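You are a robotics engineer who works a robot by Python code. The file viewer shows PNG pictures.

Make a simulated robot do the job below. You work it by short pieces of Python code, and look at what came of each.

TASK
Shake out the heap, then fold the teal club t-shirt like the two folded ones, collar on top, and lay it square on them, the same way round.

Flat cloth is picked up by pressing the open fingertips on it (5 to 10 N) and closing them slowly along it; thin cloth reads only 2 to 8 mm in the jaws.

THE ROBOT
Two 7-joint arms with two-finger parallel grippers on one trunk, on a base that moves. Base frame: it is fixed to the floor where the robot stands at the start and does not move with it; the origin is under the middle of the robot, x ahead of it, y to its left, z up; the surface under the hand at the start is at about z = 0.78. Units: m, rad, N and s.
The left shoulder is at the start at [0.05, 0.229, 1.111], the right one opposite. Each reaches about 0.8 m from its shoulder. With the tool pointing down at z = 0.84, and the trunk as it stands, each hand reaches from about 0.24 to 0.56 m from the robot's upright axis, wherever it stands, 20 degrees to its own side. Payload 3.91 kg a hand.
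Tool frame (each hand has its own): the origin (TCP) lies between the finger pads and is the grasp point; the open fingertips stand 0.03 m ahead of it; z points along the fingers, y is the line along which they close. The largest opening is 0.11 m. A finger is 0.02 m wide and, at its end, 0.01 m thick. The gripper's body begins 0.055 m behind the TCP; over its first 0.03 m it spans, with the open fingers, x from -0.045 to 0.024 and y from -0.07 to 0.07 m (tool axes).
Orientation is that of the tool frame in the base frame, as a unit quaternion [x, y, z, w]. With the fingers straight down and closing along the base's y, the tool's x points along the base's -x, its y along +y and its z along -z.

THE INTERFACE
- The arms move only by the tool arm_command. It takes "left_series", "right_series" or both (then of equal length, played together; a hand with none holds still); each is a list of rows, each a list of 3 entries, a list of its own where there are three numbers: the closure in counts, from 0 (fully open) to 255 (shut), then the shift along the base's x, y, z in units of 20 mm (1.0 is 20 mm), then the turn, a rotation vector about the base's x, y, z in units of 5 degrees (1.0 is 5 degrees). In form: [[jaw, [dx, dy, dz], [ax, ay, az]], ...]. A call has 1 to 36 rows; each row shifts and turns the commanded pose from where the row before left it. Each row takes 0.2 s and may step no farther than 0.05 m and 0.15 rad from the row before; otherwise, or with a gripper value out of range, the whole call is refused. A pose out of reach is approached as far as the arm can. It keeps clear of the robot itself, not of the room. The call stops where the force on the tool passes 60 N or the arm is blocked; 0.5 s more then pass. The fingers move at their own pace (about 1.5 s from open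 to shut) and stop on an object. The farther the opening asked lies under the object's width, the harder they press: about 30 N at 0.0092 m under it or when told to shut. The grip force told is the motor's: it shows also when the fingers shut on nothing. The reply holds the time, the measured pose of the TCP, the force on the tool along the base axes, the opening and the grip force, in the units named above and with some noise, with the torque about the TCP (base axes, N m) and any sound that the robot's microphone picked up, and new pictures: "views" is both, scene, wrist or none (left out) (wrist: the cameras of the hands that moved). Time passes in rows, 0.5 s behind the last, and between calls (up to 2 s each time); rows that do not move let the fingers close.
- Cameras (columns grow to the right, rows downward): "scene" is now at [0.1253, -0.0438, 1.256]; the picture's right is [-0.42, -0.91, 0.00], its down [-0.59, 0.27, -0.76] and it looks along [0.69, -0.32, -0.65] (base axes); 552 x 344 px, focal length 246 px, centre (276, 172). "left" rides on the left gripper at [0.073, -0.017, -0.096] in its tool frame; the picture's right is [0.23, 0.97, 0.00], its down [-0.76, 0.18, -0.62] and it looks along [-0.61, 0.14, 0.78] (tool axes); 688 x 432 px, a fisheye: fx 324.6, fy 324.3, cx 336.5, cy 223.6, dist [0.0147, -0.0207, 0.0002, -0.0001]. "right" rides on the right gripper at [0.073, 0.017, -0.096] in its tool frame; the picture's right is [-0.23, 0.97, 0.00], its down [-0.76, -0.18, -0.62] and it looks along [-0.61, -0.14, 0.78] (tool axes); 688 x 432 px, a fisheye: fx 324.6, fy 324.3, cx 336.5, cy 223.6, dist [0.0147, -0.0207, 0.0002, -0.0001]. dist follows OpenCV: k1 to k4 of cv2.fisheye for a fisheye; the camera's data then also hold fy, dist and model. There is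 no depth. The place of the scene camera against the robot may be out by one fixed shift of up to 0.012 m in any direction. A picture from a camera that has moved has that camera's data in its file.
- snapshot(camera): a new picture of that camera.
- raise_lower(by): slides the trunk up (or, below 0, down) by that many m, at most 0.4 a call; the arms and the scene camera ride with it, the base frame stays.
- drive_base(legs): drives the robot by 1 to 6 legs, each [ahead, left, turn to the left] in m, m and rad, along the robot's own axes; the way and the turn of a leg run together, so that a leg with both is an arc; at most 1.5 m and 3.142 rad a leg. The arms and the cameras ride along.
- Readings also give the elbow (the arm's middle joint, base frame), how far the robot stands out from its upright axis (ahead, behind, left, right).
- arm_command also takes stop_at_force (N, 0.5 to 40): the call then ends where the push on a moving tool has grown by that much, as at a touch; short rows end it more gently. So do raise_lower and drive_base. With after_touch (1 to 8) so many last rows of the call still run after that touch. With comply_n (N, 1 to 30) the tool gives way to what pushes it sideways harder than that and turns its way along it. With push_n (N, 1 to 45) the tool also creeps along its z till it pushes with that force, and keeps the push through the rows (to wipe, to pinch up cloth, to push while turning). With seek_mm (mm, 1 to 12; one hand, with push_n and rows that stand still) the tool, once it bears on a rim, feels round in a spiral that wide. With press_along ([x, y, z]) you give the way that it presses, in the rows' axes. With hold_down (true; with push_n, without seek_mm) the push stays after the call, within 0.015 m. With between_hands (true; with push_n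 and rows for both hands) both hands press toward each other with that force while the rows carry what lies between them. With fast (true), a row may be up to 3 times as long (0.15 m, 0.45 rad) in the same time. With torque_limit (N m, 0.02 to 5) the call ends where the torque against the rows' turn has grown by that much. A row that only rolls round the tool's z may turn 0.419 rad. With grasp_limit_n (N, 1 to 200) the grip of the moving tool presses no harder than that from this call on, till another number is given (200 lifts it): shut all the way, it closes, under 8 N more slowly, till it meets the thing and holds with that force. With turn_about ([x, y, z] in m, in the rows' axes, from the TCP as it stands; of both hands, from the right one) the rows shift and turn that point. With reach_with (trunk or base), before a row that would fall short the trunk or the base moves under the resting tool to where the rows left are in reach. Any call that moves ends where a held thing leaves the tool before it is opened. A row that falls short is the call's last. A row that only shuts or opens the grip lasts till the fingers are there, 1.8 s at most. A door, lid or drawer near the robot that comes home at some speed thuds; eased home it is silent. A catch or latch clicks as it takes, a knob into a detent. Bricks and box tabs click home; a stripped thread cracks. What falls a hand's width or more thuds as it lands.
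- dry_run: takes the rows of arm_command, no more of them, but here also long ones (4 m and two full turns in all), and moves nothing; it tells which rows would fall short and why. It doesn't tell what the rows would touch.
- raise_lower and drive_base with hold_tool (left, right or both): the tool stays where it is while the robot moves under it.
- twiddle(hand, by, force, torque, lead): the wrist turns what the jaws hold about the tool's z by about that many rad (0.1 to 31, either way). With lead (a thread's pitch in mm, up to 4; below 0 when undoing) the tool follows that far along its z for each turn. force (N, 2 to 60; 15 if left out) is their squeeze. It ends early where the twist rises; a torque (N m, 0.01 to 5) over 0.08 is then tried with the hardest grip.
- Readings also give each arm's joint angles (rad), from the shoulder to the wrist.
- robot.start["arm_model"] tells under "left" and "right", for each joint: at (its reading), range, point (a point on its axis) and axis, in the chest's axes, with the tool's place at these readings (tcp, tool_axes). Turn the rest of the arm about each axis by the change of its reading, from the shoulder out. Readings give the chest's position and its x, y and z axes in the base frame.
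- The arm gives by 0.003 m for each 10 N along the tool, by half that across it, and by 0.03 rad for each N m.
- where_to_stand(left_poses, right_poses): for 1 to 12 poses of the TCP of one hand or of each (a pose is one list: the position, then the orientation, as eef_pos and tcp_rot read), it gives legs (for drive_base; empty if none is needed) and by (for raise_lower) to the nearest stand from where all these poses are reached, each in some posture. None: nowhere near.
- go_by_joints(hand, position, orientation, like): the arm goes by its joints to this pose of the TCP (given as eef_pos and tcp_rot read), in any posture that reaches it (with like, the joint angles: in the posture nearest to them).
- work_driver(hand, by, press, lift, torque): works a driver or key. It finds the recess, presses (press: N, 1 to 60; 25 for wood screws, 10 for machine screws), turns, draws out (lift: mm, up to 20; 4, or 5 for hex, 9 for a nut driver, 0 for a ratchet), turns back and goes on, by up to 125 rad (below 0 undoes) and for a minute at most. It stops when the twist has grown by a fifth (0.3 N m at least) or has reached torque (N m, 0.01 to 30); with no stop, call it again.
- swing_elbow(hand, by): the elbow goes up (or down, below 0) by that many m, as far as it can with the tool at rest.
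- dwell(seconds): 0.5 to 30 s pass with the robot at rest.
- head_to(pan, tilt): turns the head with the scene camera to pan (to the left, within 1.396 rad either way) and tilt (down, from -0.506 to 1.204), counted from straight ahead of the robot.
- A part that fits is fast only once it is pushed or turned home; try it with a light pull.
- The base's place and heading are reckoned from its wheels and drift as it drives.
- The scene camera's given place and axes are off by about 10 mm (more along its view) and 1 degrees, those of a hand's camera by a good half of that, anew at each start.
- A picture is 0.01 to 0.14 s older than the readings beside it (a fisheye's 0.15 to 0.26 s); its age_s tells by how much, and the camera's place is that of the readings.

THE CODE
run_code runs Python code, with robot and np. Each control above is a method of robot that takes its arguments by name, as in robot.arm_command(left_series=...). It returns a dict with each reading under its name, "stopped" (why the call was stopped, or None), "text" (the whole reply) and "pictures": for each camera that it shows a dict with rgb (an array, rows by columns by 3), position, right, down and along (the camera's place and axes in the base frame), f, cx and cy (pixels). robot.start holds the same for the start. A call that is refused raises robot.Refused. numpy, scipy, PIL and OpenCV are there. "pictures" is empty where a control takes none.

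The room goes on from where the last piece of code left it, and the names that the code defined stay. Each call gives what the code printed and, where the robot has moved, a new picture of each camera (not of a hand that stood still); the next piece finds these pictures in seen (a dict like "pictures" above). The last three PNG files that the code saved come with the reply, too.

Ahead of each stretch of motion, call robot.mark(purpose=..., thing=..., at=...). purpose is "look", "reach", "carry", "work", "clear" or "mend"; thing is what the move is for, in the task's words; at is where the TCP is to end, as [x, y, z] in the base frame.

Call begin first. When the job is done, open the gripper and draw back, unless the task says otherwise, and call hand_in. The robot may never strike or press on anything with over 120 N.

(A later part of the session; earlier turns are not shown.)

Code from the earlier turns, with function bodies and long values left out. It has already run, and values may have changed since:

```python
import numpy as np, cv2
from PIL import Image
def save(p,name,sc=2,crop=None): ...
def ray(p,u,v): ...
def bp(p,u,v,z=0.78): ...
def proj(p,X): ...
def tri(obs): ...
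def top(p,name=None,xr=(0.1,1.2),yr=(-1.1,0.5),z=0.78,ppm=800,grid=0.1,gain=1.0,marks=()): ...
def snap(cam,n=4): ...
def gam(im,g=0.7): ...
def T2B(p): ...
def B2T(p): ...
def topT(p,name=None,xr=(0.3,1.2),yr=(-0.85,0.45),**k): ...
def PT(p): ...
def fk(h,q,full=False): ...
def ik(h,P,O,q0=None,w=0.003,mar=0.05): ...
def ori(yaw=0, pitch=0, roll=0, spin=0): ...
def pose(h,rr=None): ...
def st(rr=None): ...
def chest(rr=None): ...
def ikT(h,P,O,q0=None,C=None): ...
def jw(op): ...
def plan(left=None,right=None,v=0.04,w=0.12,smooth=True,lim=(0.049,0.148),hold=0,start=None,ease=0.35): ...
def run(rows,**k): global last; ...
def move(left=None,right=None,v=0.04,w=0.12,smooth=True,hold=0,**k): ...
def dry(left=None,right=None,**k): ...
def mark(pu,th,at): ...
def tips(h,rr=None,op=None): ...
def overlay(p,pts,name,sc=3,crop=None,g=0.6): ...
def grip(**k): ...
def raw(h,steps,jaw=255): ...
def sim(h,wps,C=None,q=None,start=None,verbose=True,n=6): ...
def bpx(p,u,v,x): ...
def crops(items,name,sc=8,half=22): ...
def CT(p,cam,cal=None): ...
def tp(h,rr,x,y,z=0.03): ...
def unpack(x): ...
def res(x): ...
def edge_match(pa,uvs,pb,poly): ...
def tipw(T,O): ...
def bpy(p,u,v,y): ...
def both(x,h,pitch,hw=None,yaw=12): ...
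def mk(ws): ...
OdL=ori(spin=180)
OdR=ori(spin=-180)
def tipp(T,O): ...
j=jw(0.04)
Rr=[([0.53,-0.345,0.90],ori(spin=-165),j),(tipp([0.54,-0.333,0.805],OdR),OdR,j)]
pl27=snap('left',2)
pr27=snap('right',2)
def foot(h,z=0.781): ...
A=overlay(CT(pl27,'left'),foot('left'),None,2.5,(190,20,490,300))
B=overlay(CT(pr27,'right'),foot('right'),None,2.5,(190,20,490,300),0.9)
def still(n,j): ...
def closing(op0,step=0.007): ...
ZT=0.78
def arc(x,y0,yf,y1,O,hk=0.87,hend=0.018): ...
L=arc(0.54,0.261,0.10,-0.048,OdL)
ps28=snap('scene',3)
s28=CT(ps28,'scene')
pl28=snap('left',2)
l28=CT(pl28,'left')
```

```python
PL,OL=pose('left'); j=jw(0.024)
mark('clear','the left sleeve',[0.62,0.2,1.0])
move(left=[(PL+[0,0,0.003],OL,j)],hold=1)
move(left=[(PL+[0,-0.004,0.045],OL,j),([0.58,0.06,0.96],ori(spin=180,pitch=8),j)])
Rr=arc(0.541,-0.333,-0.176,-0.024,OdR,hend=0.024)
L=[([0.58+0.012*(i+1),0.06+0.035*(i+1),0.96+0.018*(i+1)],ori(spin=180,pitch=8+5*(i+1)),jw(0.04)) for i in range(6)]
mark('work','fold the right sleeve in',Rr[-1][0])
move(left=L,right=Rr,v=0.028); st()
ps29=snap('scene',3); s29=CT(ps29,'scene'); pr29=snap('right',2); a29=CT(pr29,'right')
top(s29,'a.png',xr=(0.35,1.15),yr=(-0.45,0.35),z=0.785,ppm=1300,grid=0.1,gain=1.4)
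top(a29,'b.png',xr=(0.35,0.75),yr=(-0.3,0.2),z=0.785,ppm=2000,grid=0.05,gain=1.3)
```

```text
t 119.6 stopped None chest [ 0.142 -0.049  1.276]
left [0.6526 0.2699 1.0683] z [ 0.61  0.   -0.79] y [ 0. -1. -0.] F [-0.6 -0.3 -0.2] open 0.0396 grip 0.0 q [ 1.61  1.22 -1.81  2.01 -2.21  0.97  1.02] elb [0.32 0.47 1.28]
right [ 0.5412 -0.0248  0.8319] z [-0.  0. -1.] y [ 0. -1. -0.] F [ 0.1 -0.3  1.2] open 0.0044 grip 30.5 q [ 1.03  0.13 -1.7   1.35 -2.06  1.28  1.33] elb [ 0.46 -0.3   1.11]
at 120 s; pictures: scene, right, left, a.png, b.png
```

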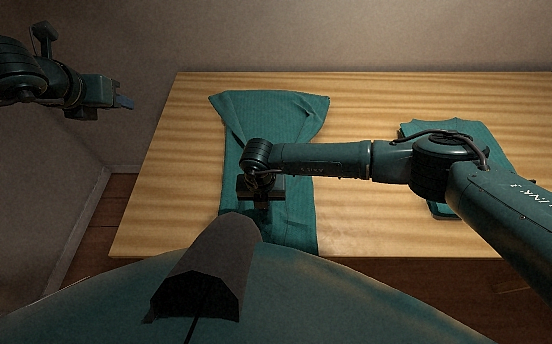

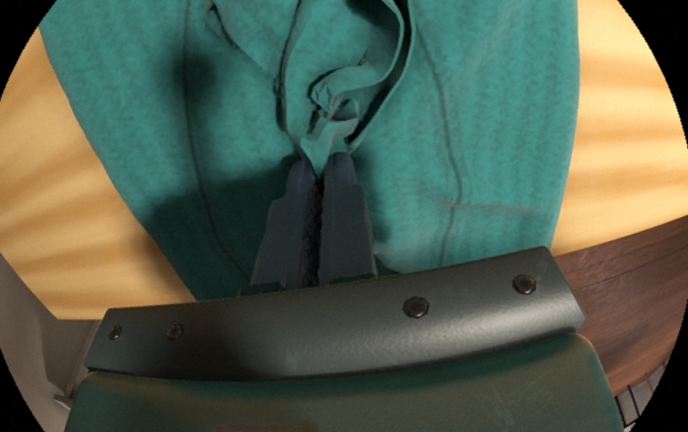

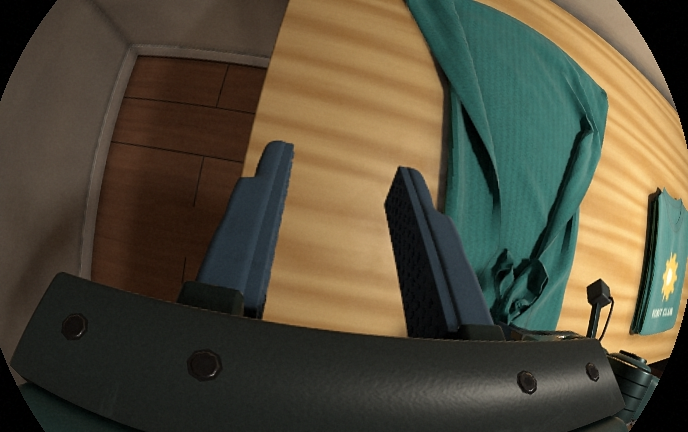

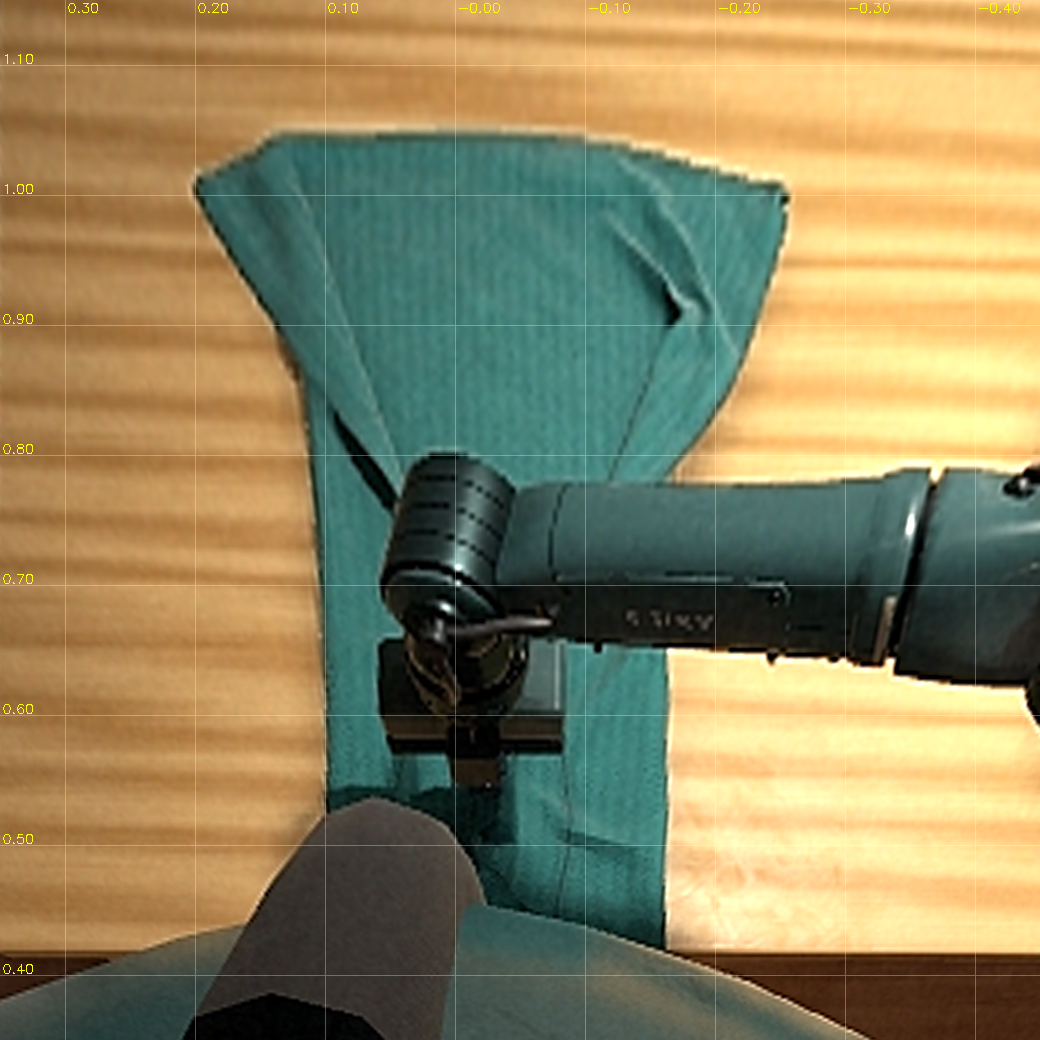

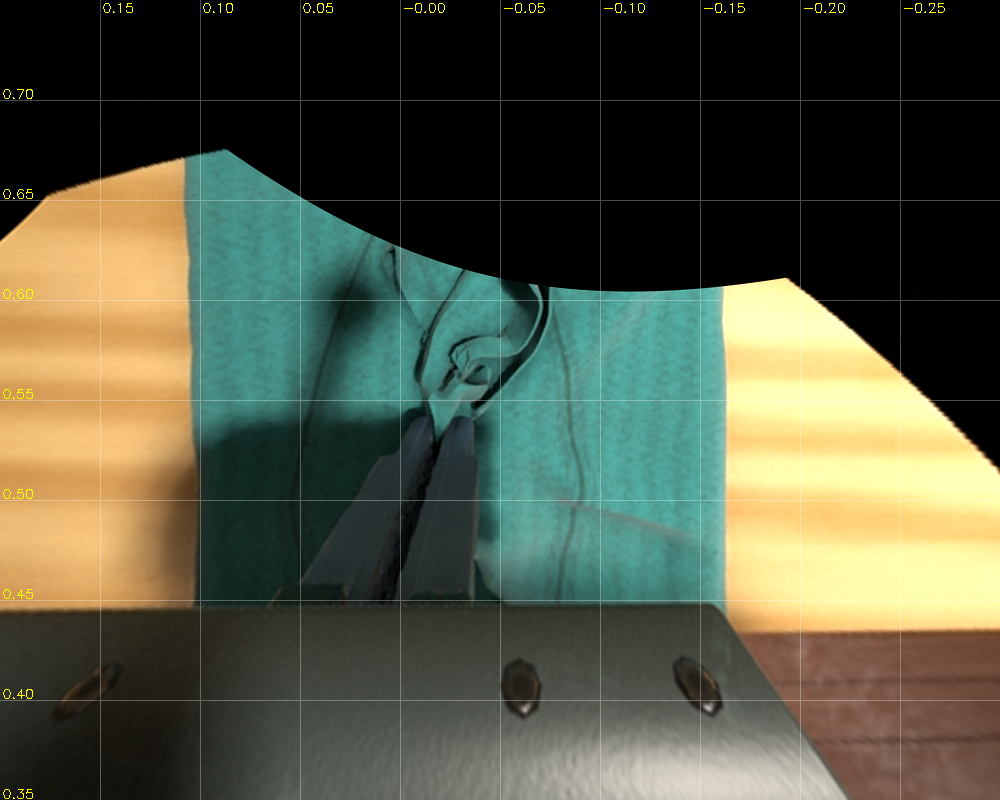

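```python
PR,OR=pose('right'); j=jw(0.024)
mark('clear','the right sleeve',[0.65,-0.36,1.07])
move(right=[(PR+[0,0,0.002],OR,j)],hold=1)
move(right=[(PR+[0,0.004,0.05],OR,j),([0.58,-0.13,0.97],ori(spin=-180,pitch=10),j),([0.652,-0.36,1.068],ori(spin=-180,pitch=38),jw(0.04))]); st()
ps30=snap('scene',5); s30=CT(ps30,'scene'); pr30=snap('right',3); a30=CT(pr30,'right'); pl30=snap('left',3); l30=CT(pl30,'left')
top(s30,'a.png',xr=(0.35,1.15),yr=(-0.45,0.35),z=0.785,ppm=1400,grid=0.1,gain=1.5)
save(gam(pl30['rgb'],0.6),'b.png',4,(400,0,640,345))
save(gam(pr30['rgb'],0.8),'c.png',4,(30,0,330,345))
```

```text
t 123.6 stopped None chest [ 0.142 -0.049  1.276]
left [0.6526 0.2701 1.0682] z [ 0.61  0.   -0.79] y [ 0.01 -1.   -0.  ] F [-0.4 -0.  -0.3] open 0.0396 grip 0.1 q [ 1.61  1.22 -1.81  2.01 -2.21  0.97  1.02] elb [0.32 0.47 1.28]
right [ 0.6525 -0.3606  1.0682] z [ 0.61  0.   -0.79] y [ 0. -1. -0.] F [0.  0.2 0.1] open 0.0405 grip 0.0 q [ 1.36  1.23 -1.52  2.02 -2.23  1.04  0.98] elb [ 0.31 -0.56  1.25]
at 124 s; pictures: scene, right, a.png, b.png, c.png
```

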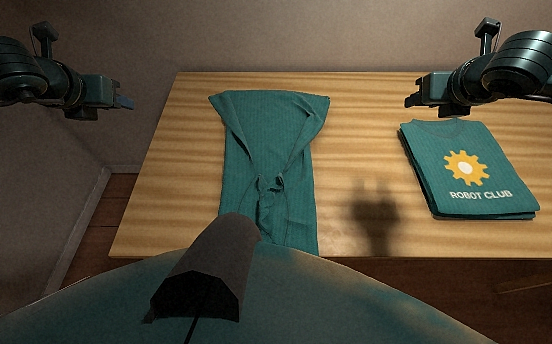

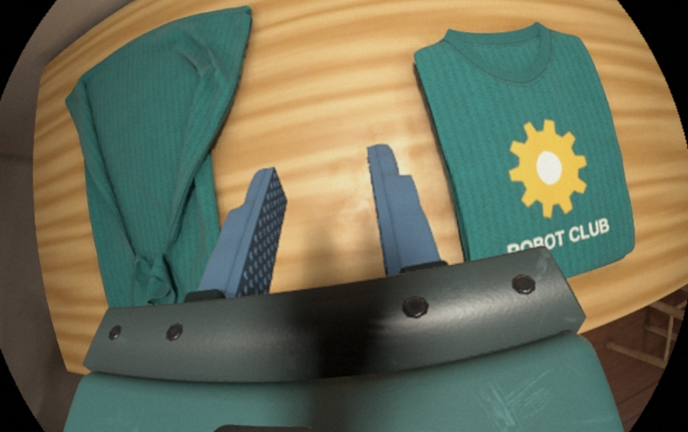

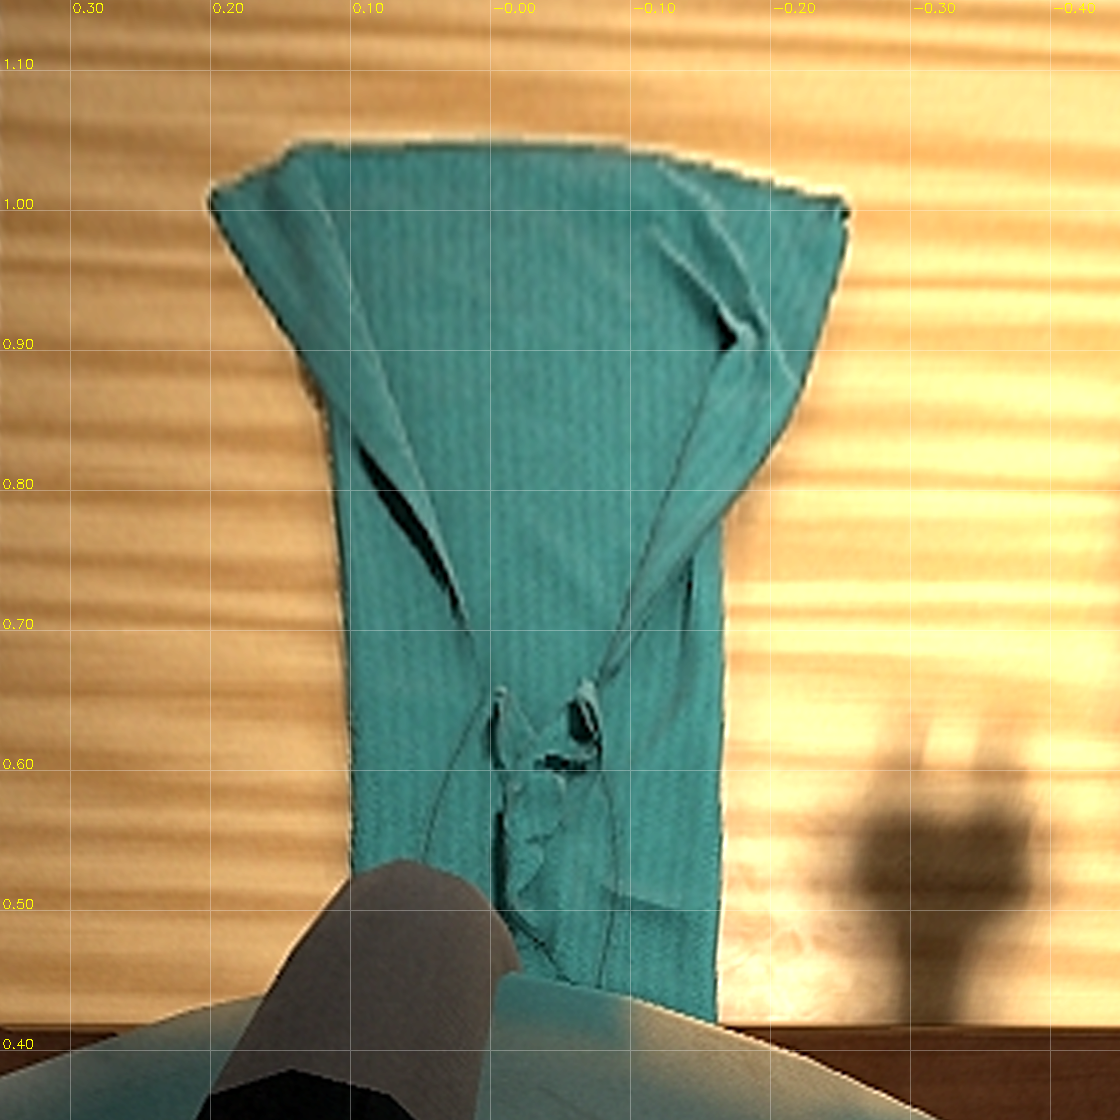

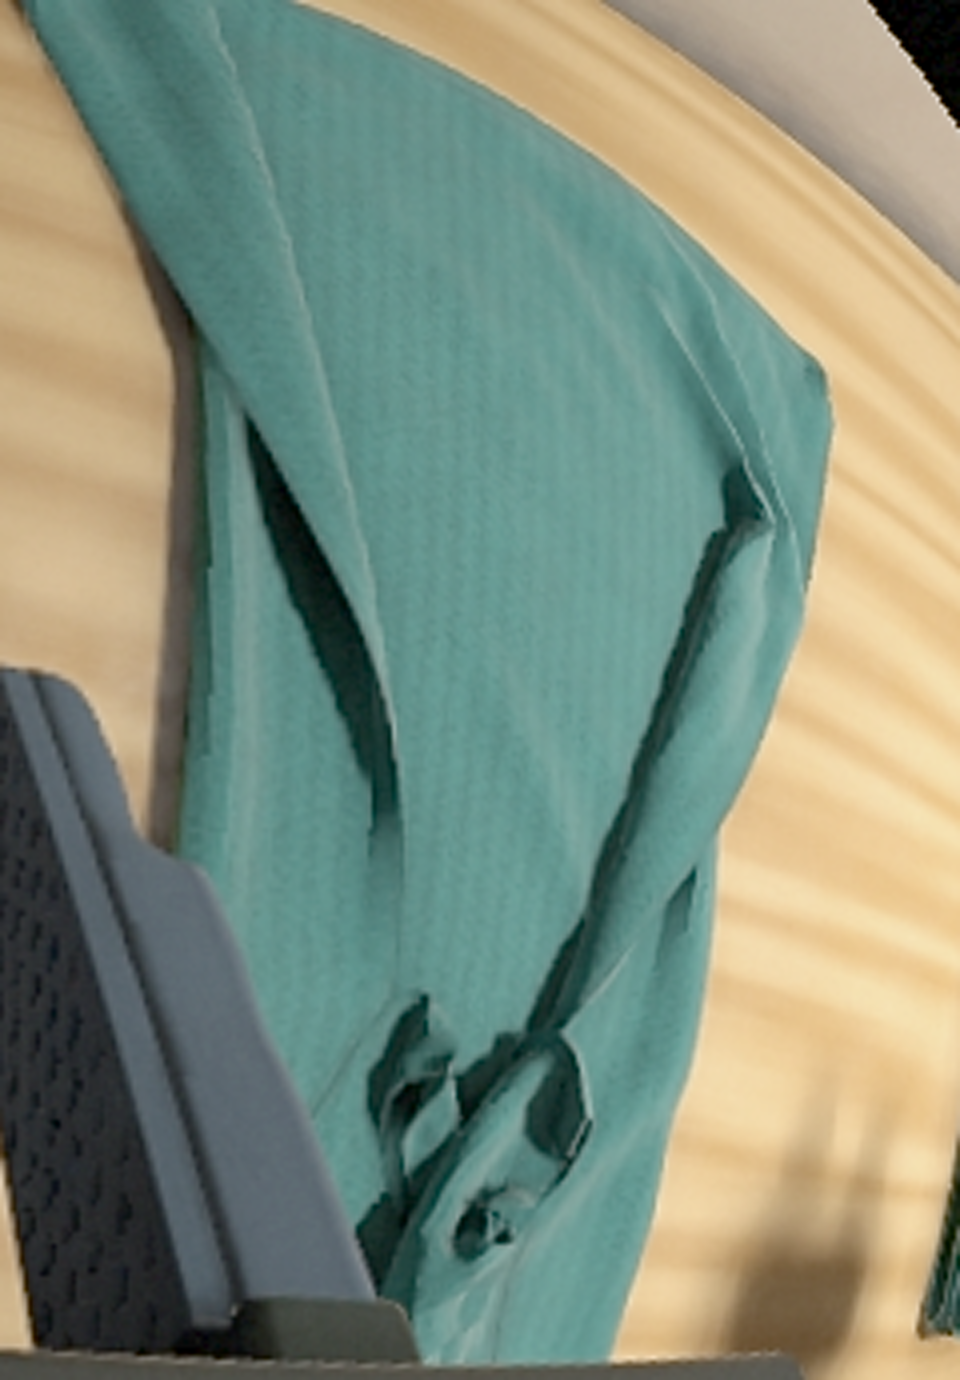

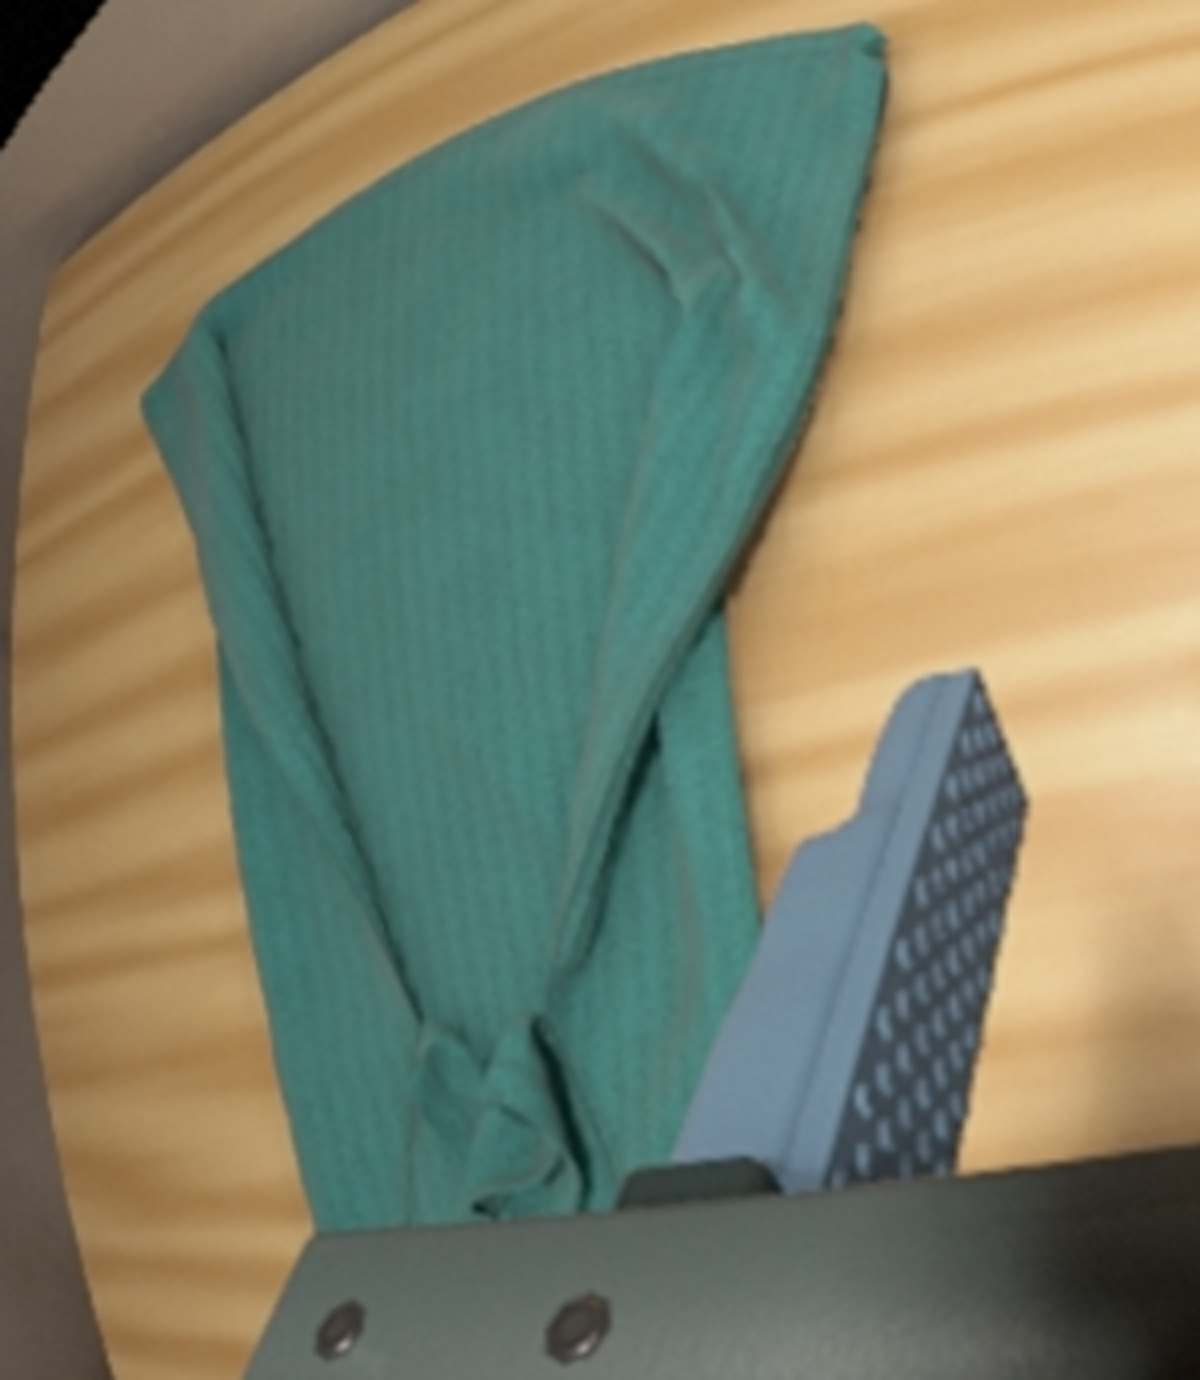

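```python
for ax,zc,pit in((0.25,1.03,45),(0.25,1.06,45),(0.255,1.03,48),(0.25,1.0,45)):
    print(ax,zc,pit)
    for h,sp,pts in(('left',180,[([0.985,0.172,0.788],0),([1.02,0.10,0.86],-5),([1.03,0.025,0.80],-10)]),('right',-180,[([0.985,-0.23,0.788],0),([1.02,-0.165,0.86],5),([1.03,-0.085,0.80],10)])):
        q=None;o=[]
        for T,yw in pts:
            O=ori(yaw=yw,pitch=pit,spin=sp); q,e,a=ikT(h,tipp(T,O),O,q,C=[ax,-0.049,zc]); o.append((round(e,3),round(a,2),round(q[3],2)))
        print('  ',h,o)
print(tri([(s30,208.5,97),(a30,66,101)]),tri([(s30,329.5,97.5),(a30,251,11)]))
print('cuff loops',tri([(s30,279,177),(l30,540,260),(a30,163,254)]),tri([(s30,260,178),(l30,505,249),(a30,138,255)]))
```

```text
0.25 1.03 45
   left [(np.float64(0.0), np.float64(0.0), np.float64(1.13)), (np.float64(0.0), np.float64(0.0), np.float64(0.88)), (np.float64(0.0), np.float64(0.0), np.float64(0.59))]
   right [(np.float64(0.0), np.float64(0.0), np.float64(1.12)), (np.float64(0.0), np.float64(0.0), np.float64(0.84)), (np.float64(0.0), np.float64(0.0), np.float64(0.43))]
0.25 1.06 45
   left [(np.float64(0.0), np.float64(0.0), np.float64(1.09)), (np.float64(0.0), np.float64(0.0), np.float64(0.87)), (np.float64(0.0), np.float64(0.0), np.float64(0.52))]
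   right [(np.float64(0.0), np.float64(0.0), np.float64(1.08)), (np.float64(0.0), np.float64(0.0), np.float64(0.82)), (np.float64(0.0), np.float64(0.0), np.float64(0.31))]
0.255 1.03 48
   left [(np.float64(0.0), np.float64(0.0), np.float64(1.21)), (np.float64(0.0), np.float64(0.0), np.float64(0.99)), (np.float64(0.0), np.float64(0.0), np.float64(0.73))]
   right [(np.float64(0.0), np.float64(0.0), np.float64(1.19)), (np.float64(0.0), np.float64(0.0), np.float64(0.95)), (np.float64(0.0), np.float64(0.0), np.float64(0.62))]
0.25 1.0 45
   left [(np.float64(0.0), np.float64(0.0), np.float64(1.16)), (np.float64(0.0), np.float64(0.0), np.float64(0.88)), (np.float64(0.0), np.float64(0.0), np.float64(0.63))]
   right [(np.float64(0.0), np.float64(0.0), np.float64(1.15)), (np.float64(0.0), np.float64(0.0), np.float64(0.84)), (np.float64(0.0), np.float64(0.0), np.float64(0.49))]
(array([1.00007121, 0.19638557, 0.78673739]), [np.float64(0.0028905866951558948), np.float64(0.00289058669515597)]) (array([ 0.98279495, -0.25398588,  0.79641564]), [np.float64(0.002147773441757292), np.float64(0.0021477734417574865)])
cuff loops (array([ 0.64610594, -0.06934465,  0.80115553]), [np.float64(0.008384892912037853), np.float64(0.00832664777565082), np.float64(0.0010455948186559488)]) (array([ 0.65153051, -0.00938787,  0.78852246]), [np.float64(0.008529791906629213), np.float64(0.0077667063749732035), np.float64(0.004130558640307555)])
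at 124 s; pictures: none, as the robot has not moved
```

```python
mark('reach',"the t-shirt's hem corners",[0.965,0.172,0.81])
last=robot.raise_lower(by=-0.225,hold_tool='both'); st()
last=robot.drive_base(legs=[[0.108,0,0]]); st()
last=robot.head_to(pan=0.0,tilt=0.7)
OhL=ori(pitch=47,spin=180); OhR=ori(pitch=47,spin=-180); j=jw(0.034)
L=[(tipp([0.93,0.19,0.90],OhL),OhL,j),(tipp([0.975,0.168,0.825],OhL),OhL,j)]
Rr=[(tipp([0.925,-0.26,0.90],OhR),OhR,j),(tipp([0.965,-0.228,0.825],OhR),OhR,j)]
dry(left=L,right=Rr)
if not last['stopped']:
    move(left=L,right=Rr); st()
pl31=snap('left',3); pr31=snap('right',3); ps31=snap('scene',3)
l31=CT(pl31,'left'); a31=CT(pr31,'right'); s31=CT(ps31,'scene')
A=overlay(l31,foot('left',0.783),None,2.5,(190,20,490,320)); B=overlay(a31,foot('right',0.783),None,2.5,(190,20,490,320),0.9)
Image.fromarray(np.hstack([A,B])).save('a.png')
A=top(l31,None,xr=(0.88,1.1),yr=(0.05,0.27),z=0.784,ppm=3200,grid=0.02,gain=1.6); B=top(a31,None,xr=(0.88,1.1),yr=(-0.33,-0.11),z=0.784,ppm=3200,grid=0.02,gain=1.2)
Image.fromarray(np.hstack([A,B])).save('b.png')
```

```text
t 127.6 stopped None chest [ 0.142 -0.049  1.052]
left [0.6522 0.2698 1.0688] z [ 0.61  0.   -0.79] y [ 0. -1. -0.] F [-0.2  0.  -0.2] open 0.0396 grip 0.1 q [ 2.02  1.14 -1.57  1.87 -1.71  1.42  0.74] elb [0.32 0.45 1.12]
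right [ 0.652  -0.3594  1.0687] z [ 0.61 -0.   -0.79] y [-0. -1.  0.] F [-0.1  0.1 -0.1] open 0.0405 grip 0.1 q [ 1.81  1.12 -1.31  1.89 -1.78  1.52  0.75] elb [ 0.34 -0.55  1.09]
t 129.0 stopped None chest [ 0.247 -0.048  1.051]
left [0.7579 0.2698 1.0682] z [ 0.62  0.   -0.79] y [ 0. -1. -0.] F [-0.2 -0.1 -0.2] open 0.0396 grip 0.1 q [ 2.02  1.14 -1.57  1.88 -1.71  1.41  0.74] elb [0.43 0.46 1.12]
right [ 0.7572 -0.3594  1.068 ] z [ 0.61 -0.   -0.79] y [-0. -1.  0.] F [ 0.  -0.1 -0.4] open 0.0405 grip 0.0 q [ 1.81  1.12 -1.31  1.89 -1.78  1.52  0.75] elb [ 0.44 -0.55  1.09]
9 rows
every row is in reach
t 132.4 stopped None chest [ 0.247 -0.048  1.051]
left [0.9525 0.1678 0.8454] z [ 0.73 -0.   -0.68] y [-0. -1.  0.] F [-0.3 -0.3  0.1] open 0.0337 grip 0.1 q [ 1.52  0.57 -1.73  1.22 -2.22  0.79  0.99] elb [0.57 0.33 1.03]
right [ 0.9427 -0.2277  0.8457] z [ 0.73 -0.   -0.68] y [-0. -1.  0.] F [-0.2 -0.1  0.2] open 0.0345 grip 0.1 q [ 1.4   0.53 -1.53  1.27 -2.37  0.94  1.  ] elb [ 0.57 -0.42  1.  ]
at 132 s; pictures: scene, right, left, a.png, b.png
```

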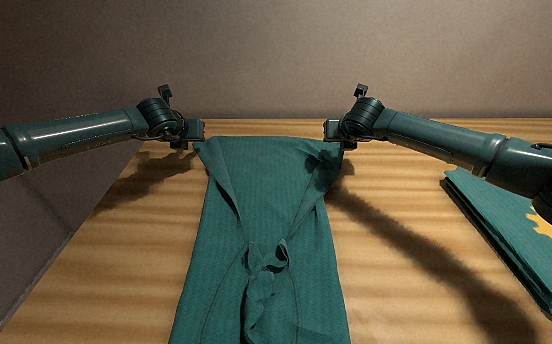

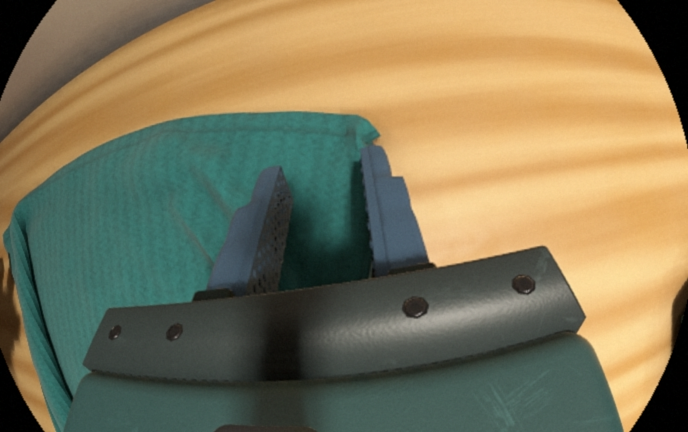

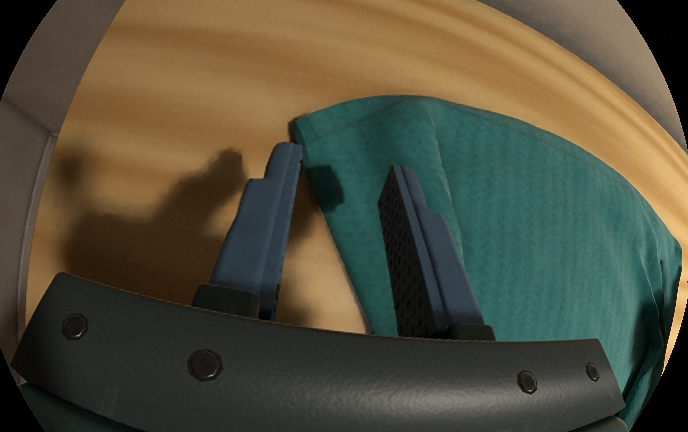

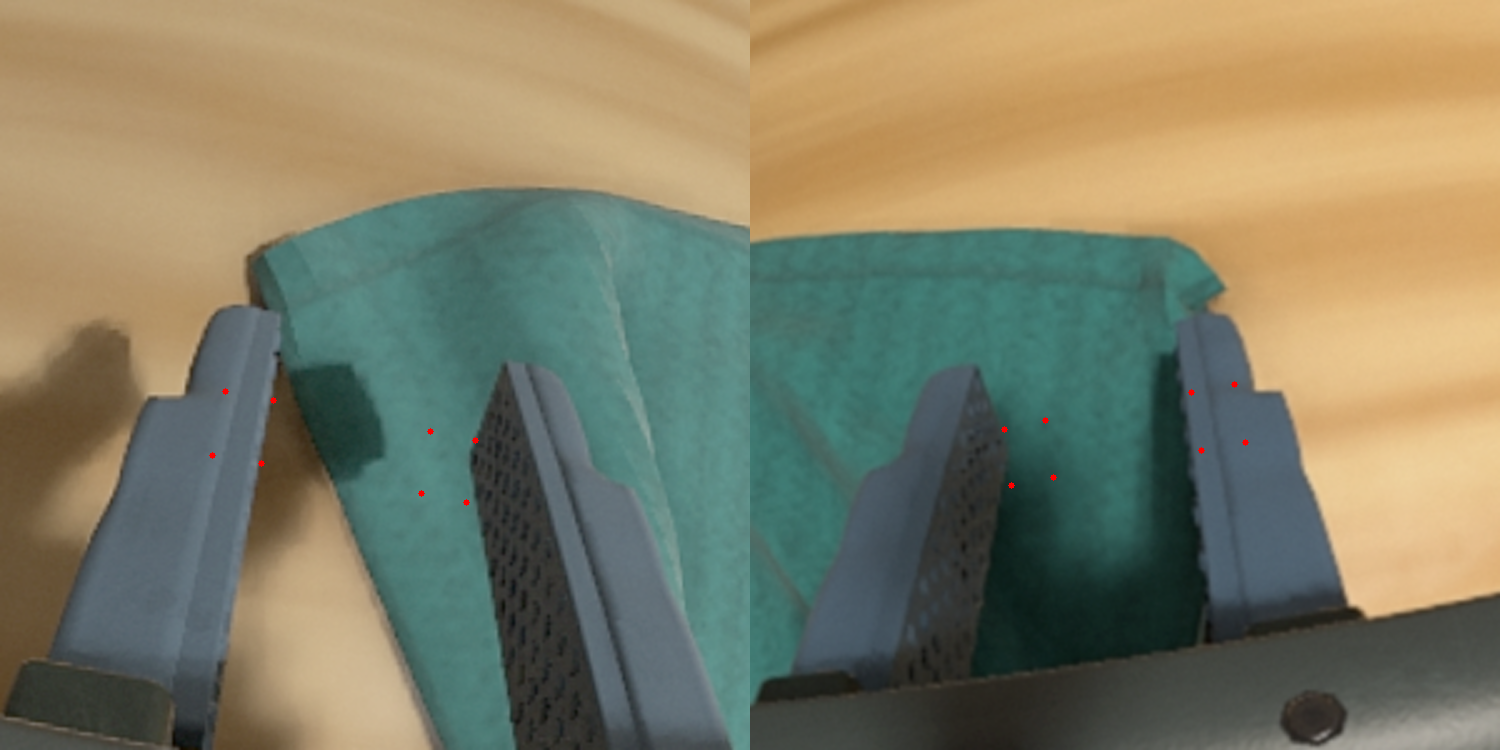

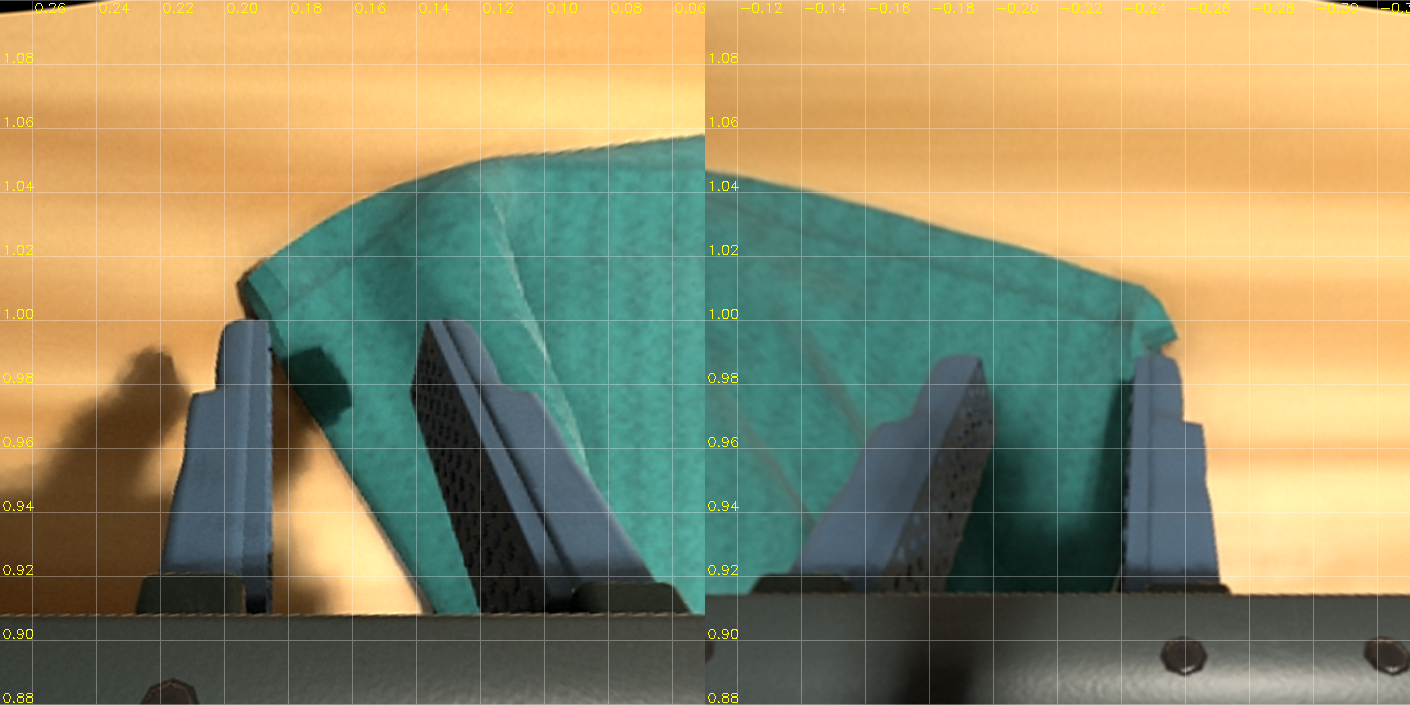

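```python
j=jw(0.029)
move(left=[(tipp([1.003,0.166,0.805],OhL),OhL,j),(tipp([1.005,0.166,0.791],OhL),OhL,j)],right=[(tipp([0.993,-0.224,0.805],OhR),OhR,j),(tipp([0.995,-0.224,0.791],OhR),OhR,j)],v=0.015); st()
run({'left_series':still(5,j),'right_series':still(5,j)},push_n=6,press_along=[0,0,-1]); st()
pl32=snap('left',2); pr32=snap('right',2)
save(np.hstack([gam(pl32['rgb'],0.6)[40:300,200:480],gam(pr32['rgb'],0.8)[40:300,200:480]]),'a.png',2.5)
```

```text
t 134.4 stopped None chest [ 0.247 -0.048  1.051]
left [0.983  0.1658 0.8126] z [ 0.73 -0.   -0.68] y [-0. -1.  0.] F [-0.5  0.1 -0.1] open 0.0286 grip 0.0 q [ 1.44  0.44 -1.72  0.97 -2.17  0.69  0.89] elb [0.58 0.3  1.01]
right [ 0.9734 -0.2246  0.8114] z [ 0.73 -0.   -0.68] y [-0. -1.  0.] F [ 0.1  0.  -0.1] open 0.0286 grip 0.1 q [ 1.35  0.41 -1.53  1.03 -2.35  0.82  0.92] elb [ 0.58 -0.38  0.99]
t 135.6 stopped None chest [ 0.246 -0.048  1.051]
left [0.9827 0.1657 0.8072] z [ 0.74 -0.   -0.68] y [-0. -1.  0.] F [-1.   0.2  5.1] open 0.0286 grip 0.1 q [ 1.43  0.44 -1.72  0.96 -2.19  0.67  0.9 ] elb [0.58 0.3  1.01]
right [ 0.9732 -0.2245  0.806 ] z [ 0.74 -0.   -0.68] y [-0. -1. -0.] F [-0.1 -0.5  5.5] open 0.0286 grip 0.1 q [ 1.34  0.41 -1.53  1.02 -2.37  0.8   0.93] elb [ 0.58 -0.38  0.98]
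at 136 s; pictures: scene, right, left, a.png
```

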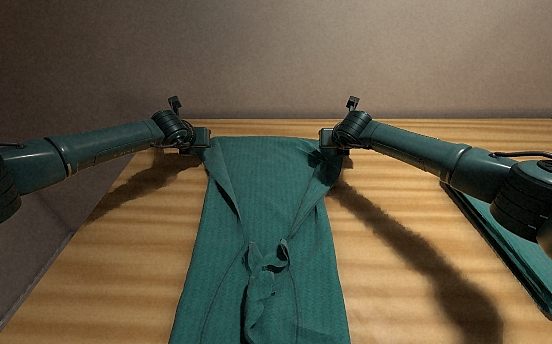

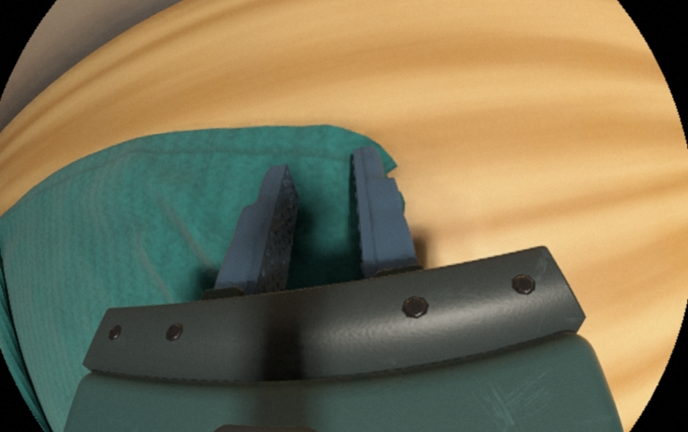

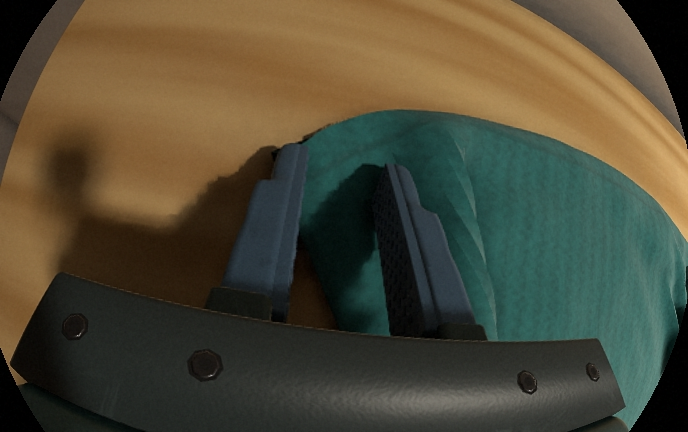

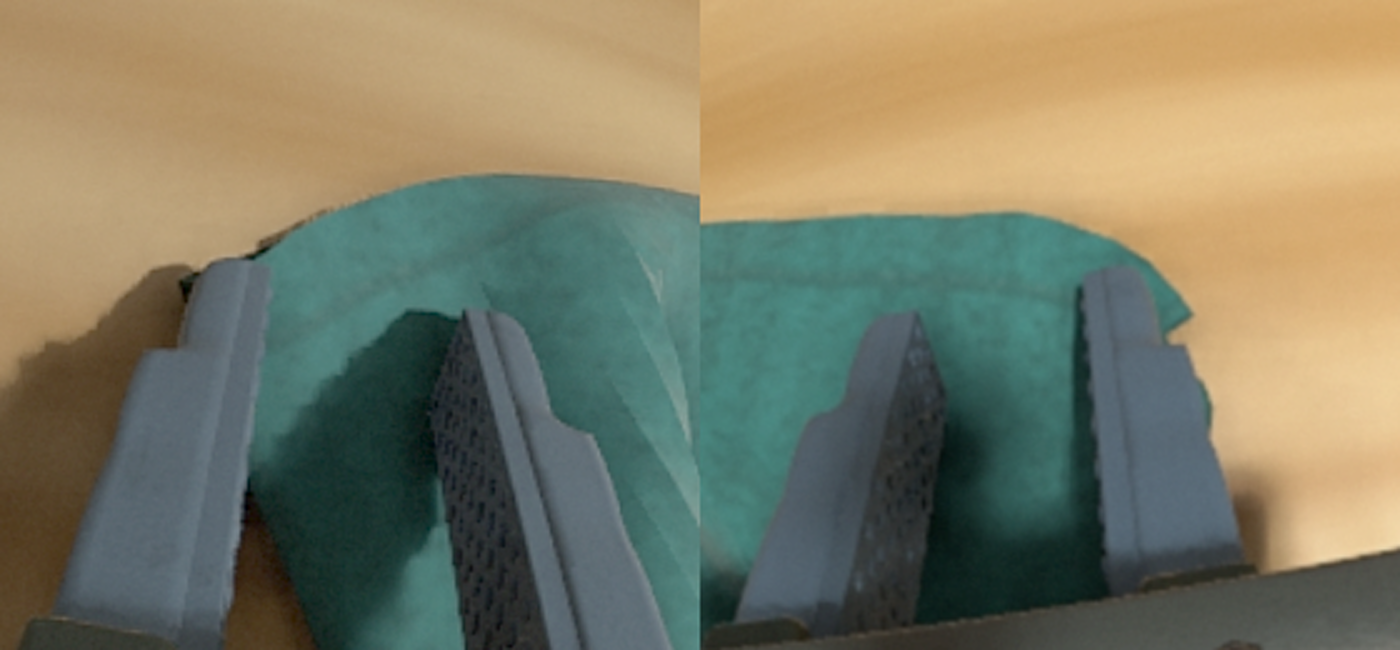

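```python
run({'left_series':closing(0.029,0.006),'right_series':closing(0.029,0.006)},push_n=6,press_along=[0,0,-1]); st()
pl33=snap('left',2); pr33=snap('right',2)
save(np.hstack([gam(pl33['rgb'],0.6)[40:300,200:480],gam(pr33['rgb'],0.8)[40:300,200:480]]),'a.png',2.5)
```

```text
t 142.2 stopped None chest [ 0.246 -0.048  1.051]
left [0.9827 0.1654 0.8072] z [ 0.74  0.   -0.67] y [ 0. -1.  0.] F [-1.6 -0.5  7. ] open 0.0 grip 23.5 q [ 1.43  0.44 -1.72  0.97 -2.21  0.67  0.92] elb [0.58 0.3  1.01]
right [ 0.9727 -0.2243  0.8059] z [ 0.74  0.   -0.67] y [ 0.01 -1.    0.  ] F [ 0.5 -0.6  5.3] open 0.0031 grip 5.6 q [ 1.33  0.41 -1.52  1.03 -2.37  0.8   0.92] elb [ 0.58 -0.38  0.98]
at 142 s; pictures: scene, right, left, a.png
```

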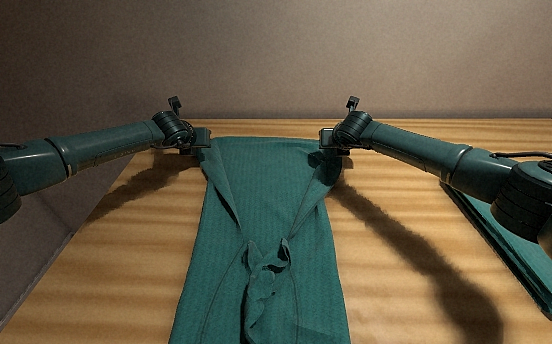

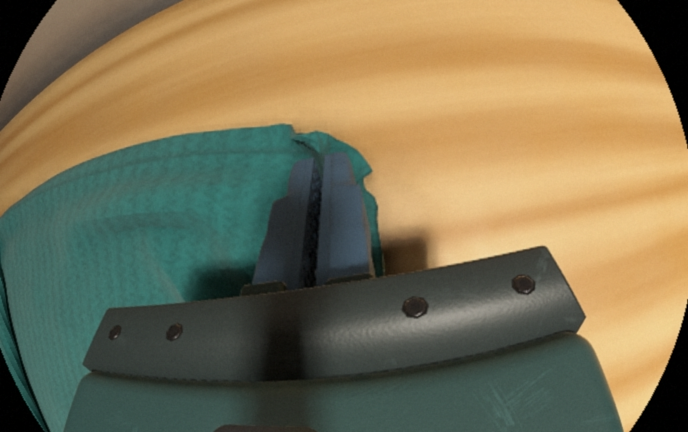

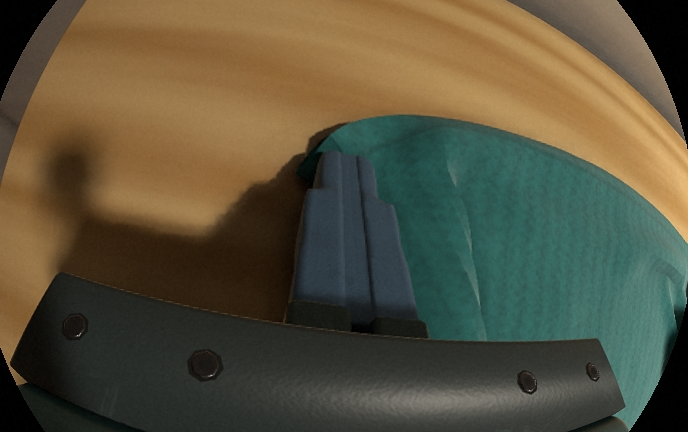

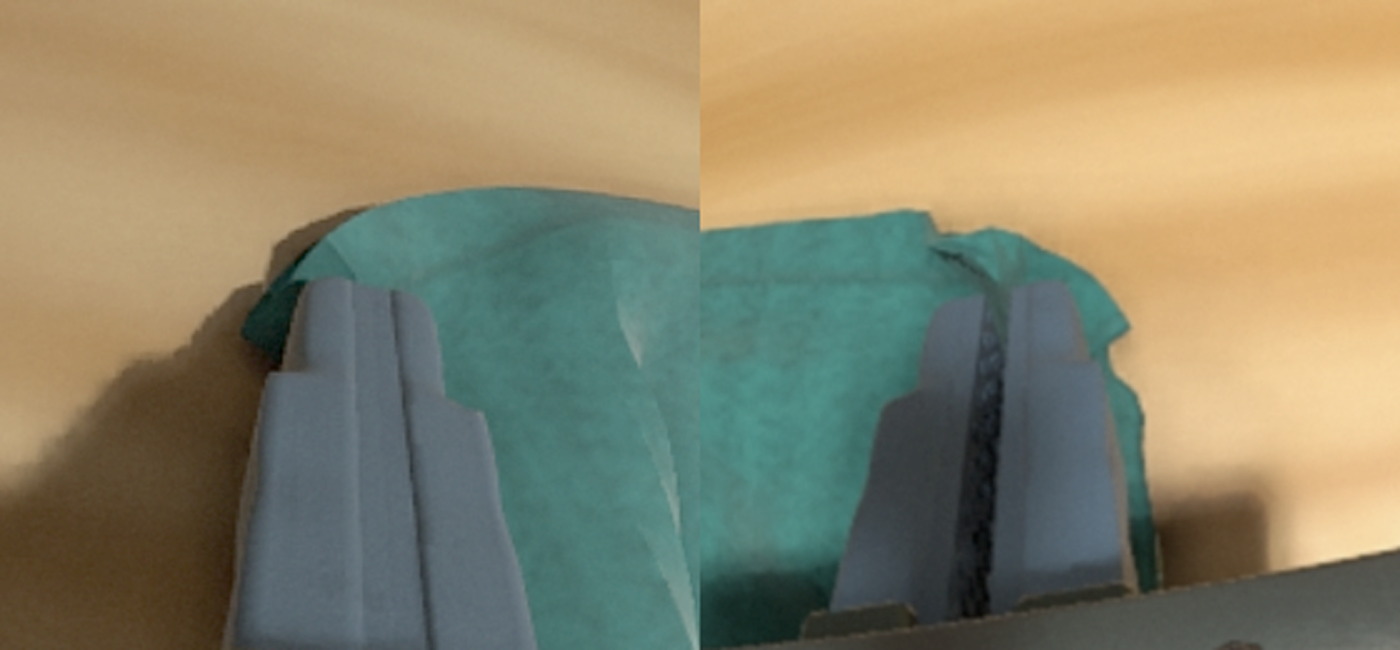

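```python
mark('mend','the left hem corner',pose('left')[0])
PL,OL=pose('left'); PR,OR=pose('right'); j=jw(0.042)
move(left=[(PL+[0,0,0.012],OL,255),(PL+[-0.003,-0.012,0.022],OL,j)],right=[(PR+[0,0,0.004],OR,255),(PR+[0.002,0.002,0.012],OR,255)],v=0.012,hold=2); st()
pl34=snap('left',3); pr34=snap('right',2); l34=CT(pl34,'left')
save(np.hstack([gam(pl34['rgb'],0.6)[40:300,200:480],gam(pr34['rgb'],0.8)[40:300,200:480]]),'a.png',2.5)
top(l34,'b.png',xr=(0.88,1.1),yr=(0.05,0.27),z=0.783,ppm=3600,grid=0.02,gain=1.6)
```

```text
t 143.4 stopped None chest [ 0.247 -0.048  1.051]
left [0.9797 0.1541 0.8245] z [ 0.74  0.   -0.68] y [ 0. -1. -0.] F [-0.4  0.1 -0.3] open 0.0414 grip 0.0 q [ 1.46  0.44 -1.71  1.02 -2.2   0.73  0.93] elb [0.58 0.3  1.02]
right [ 0.9751 -0.2226  0.8138] z [ 0.73  0.01 -0.68] y [ 0.01 -1.    0.  ] F [ 0.1  0.  -0.1] open 0.0029 grip 4.4 q [ 1.35  0.41 -1.52  1.03 -2.35  0.82  0.91] elb [ 0.58 -0.38  0.99]
at 144 s; pictures: scene, right, left, a.png, b.png
```

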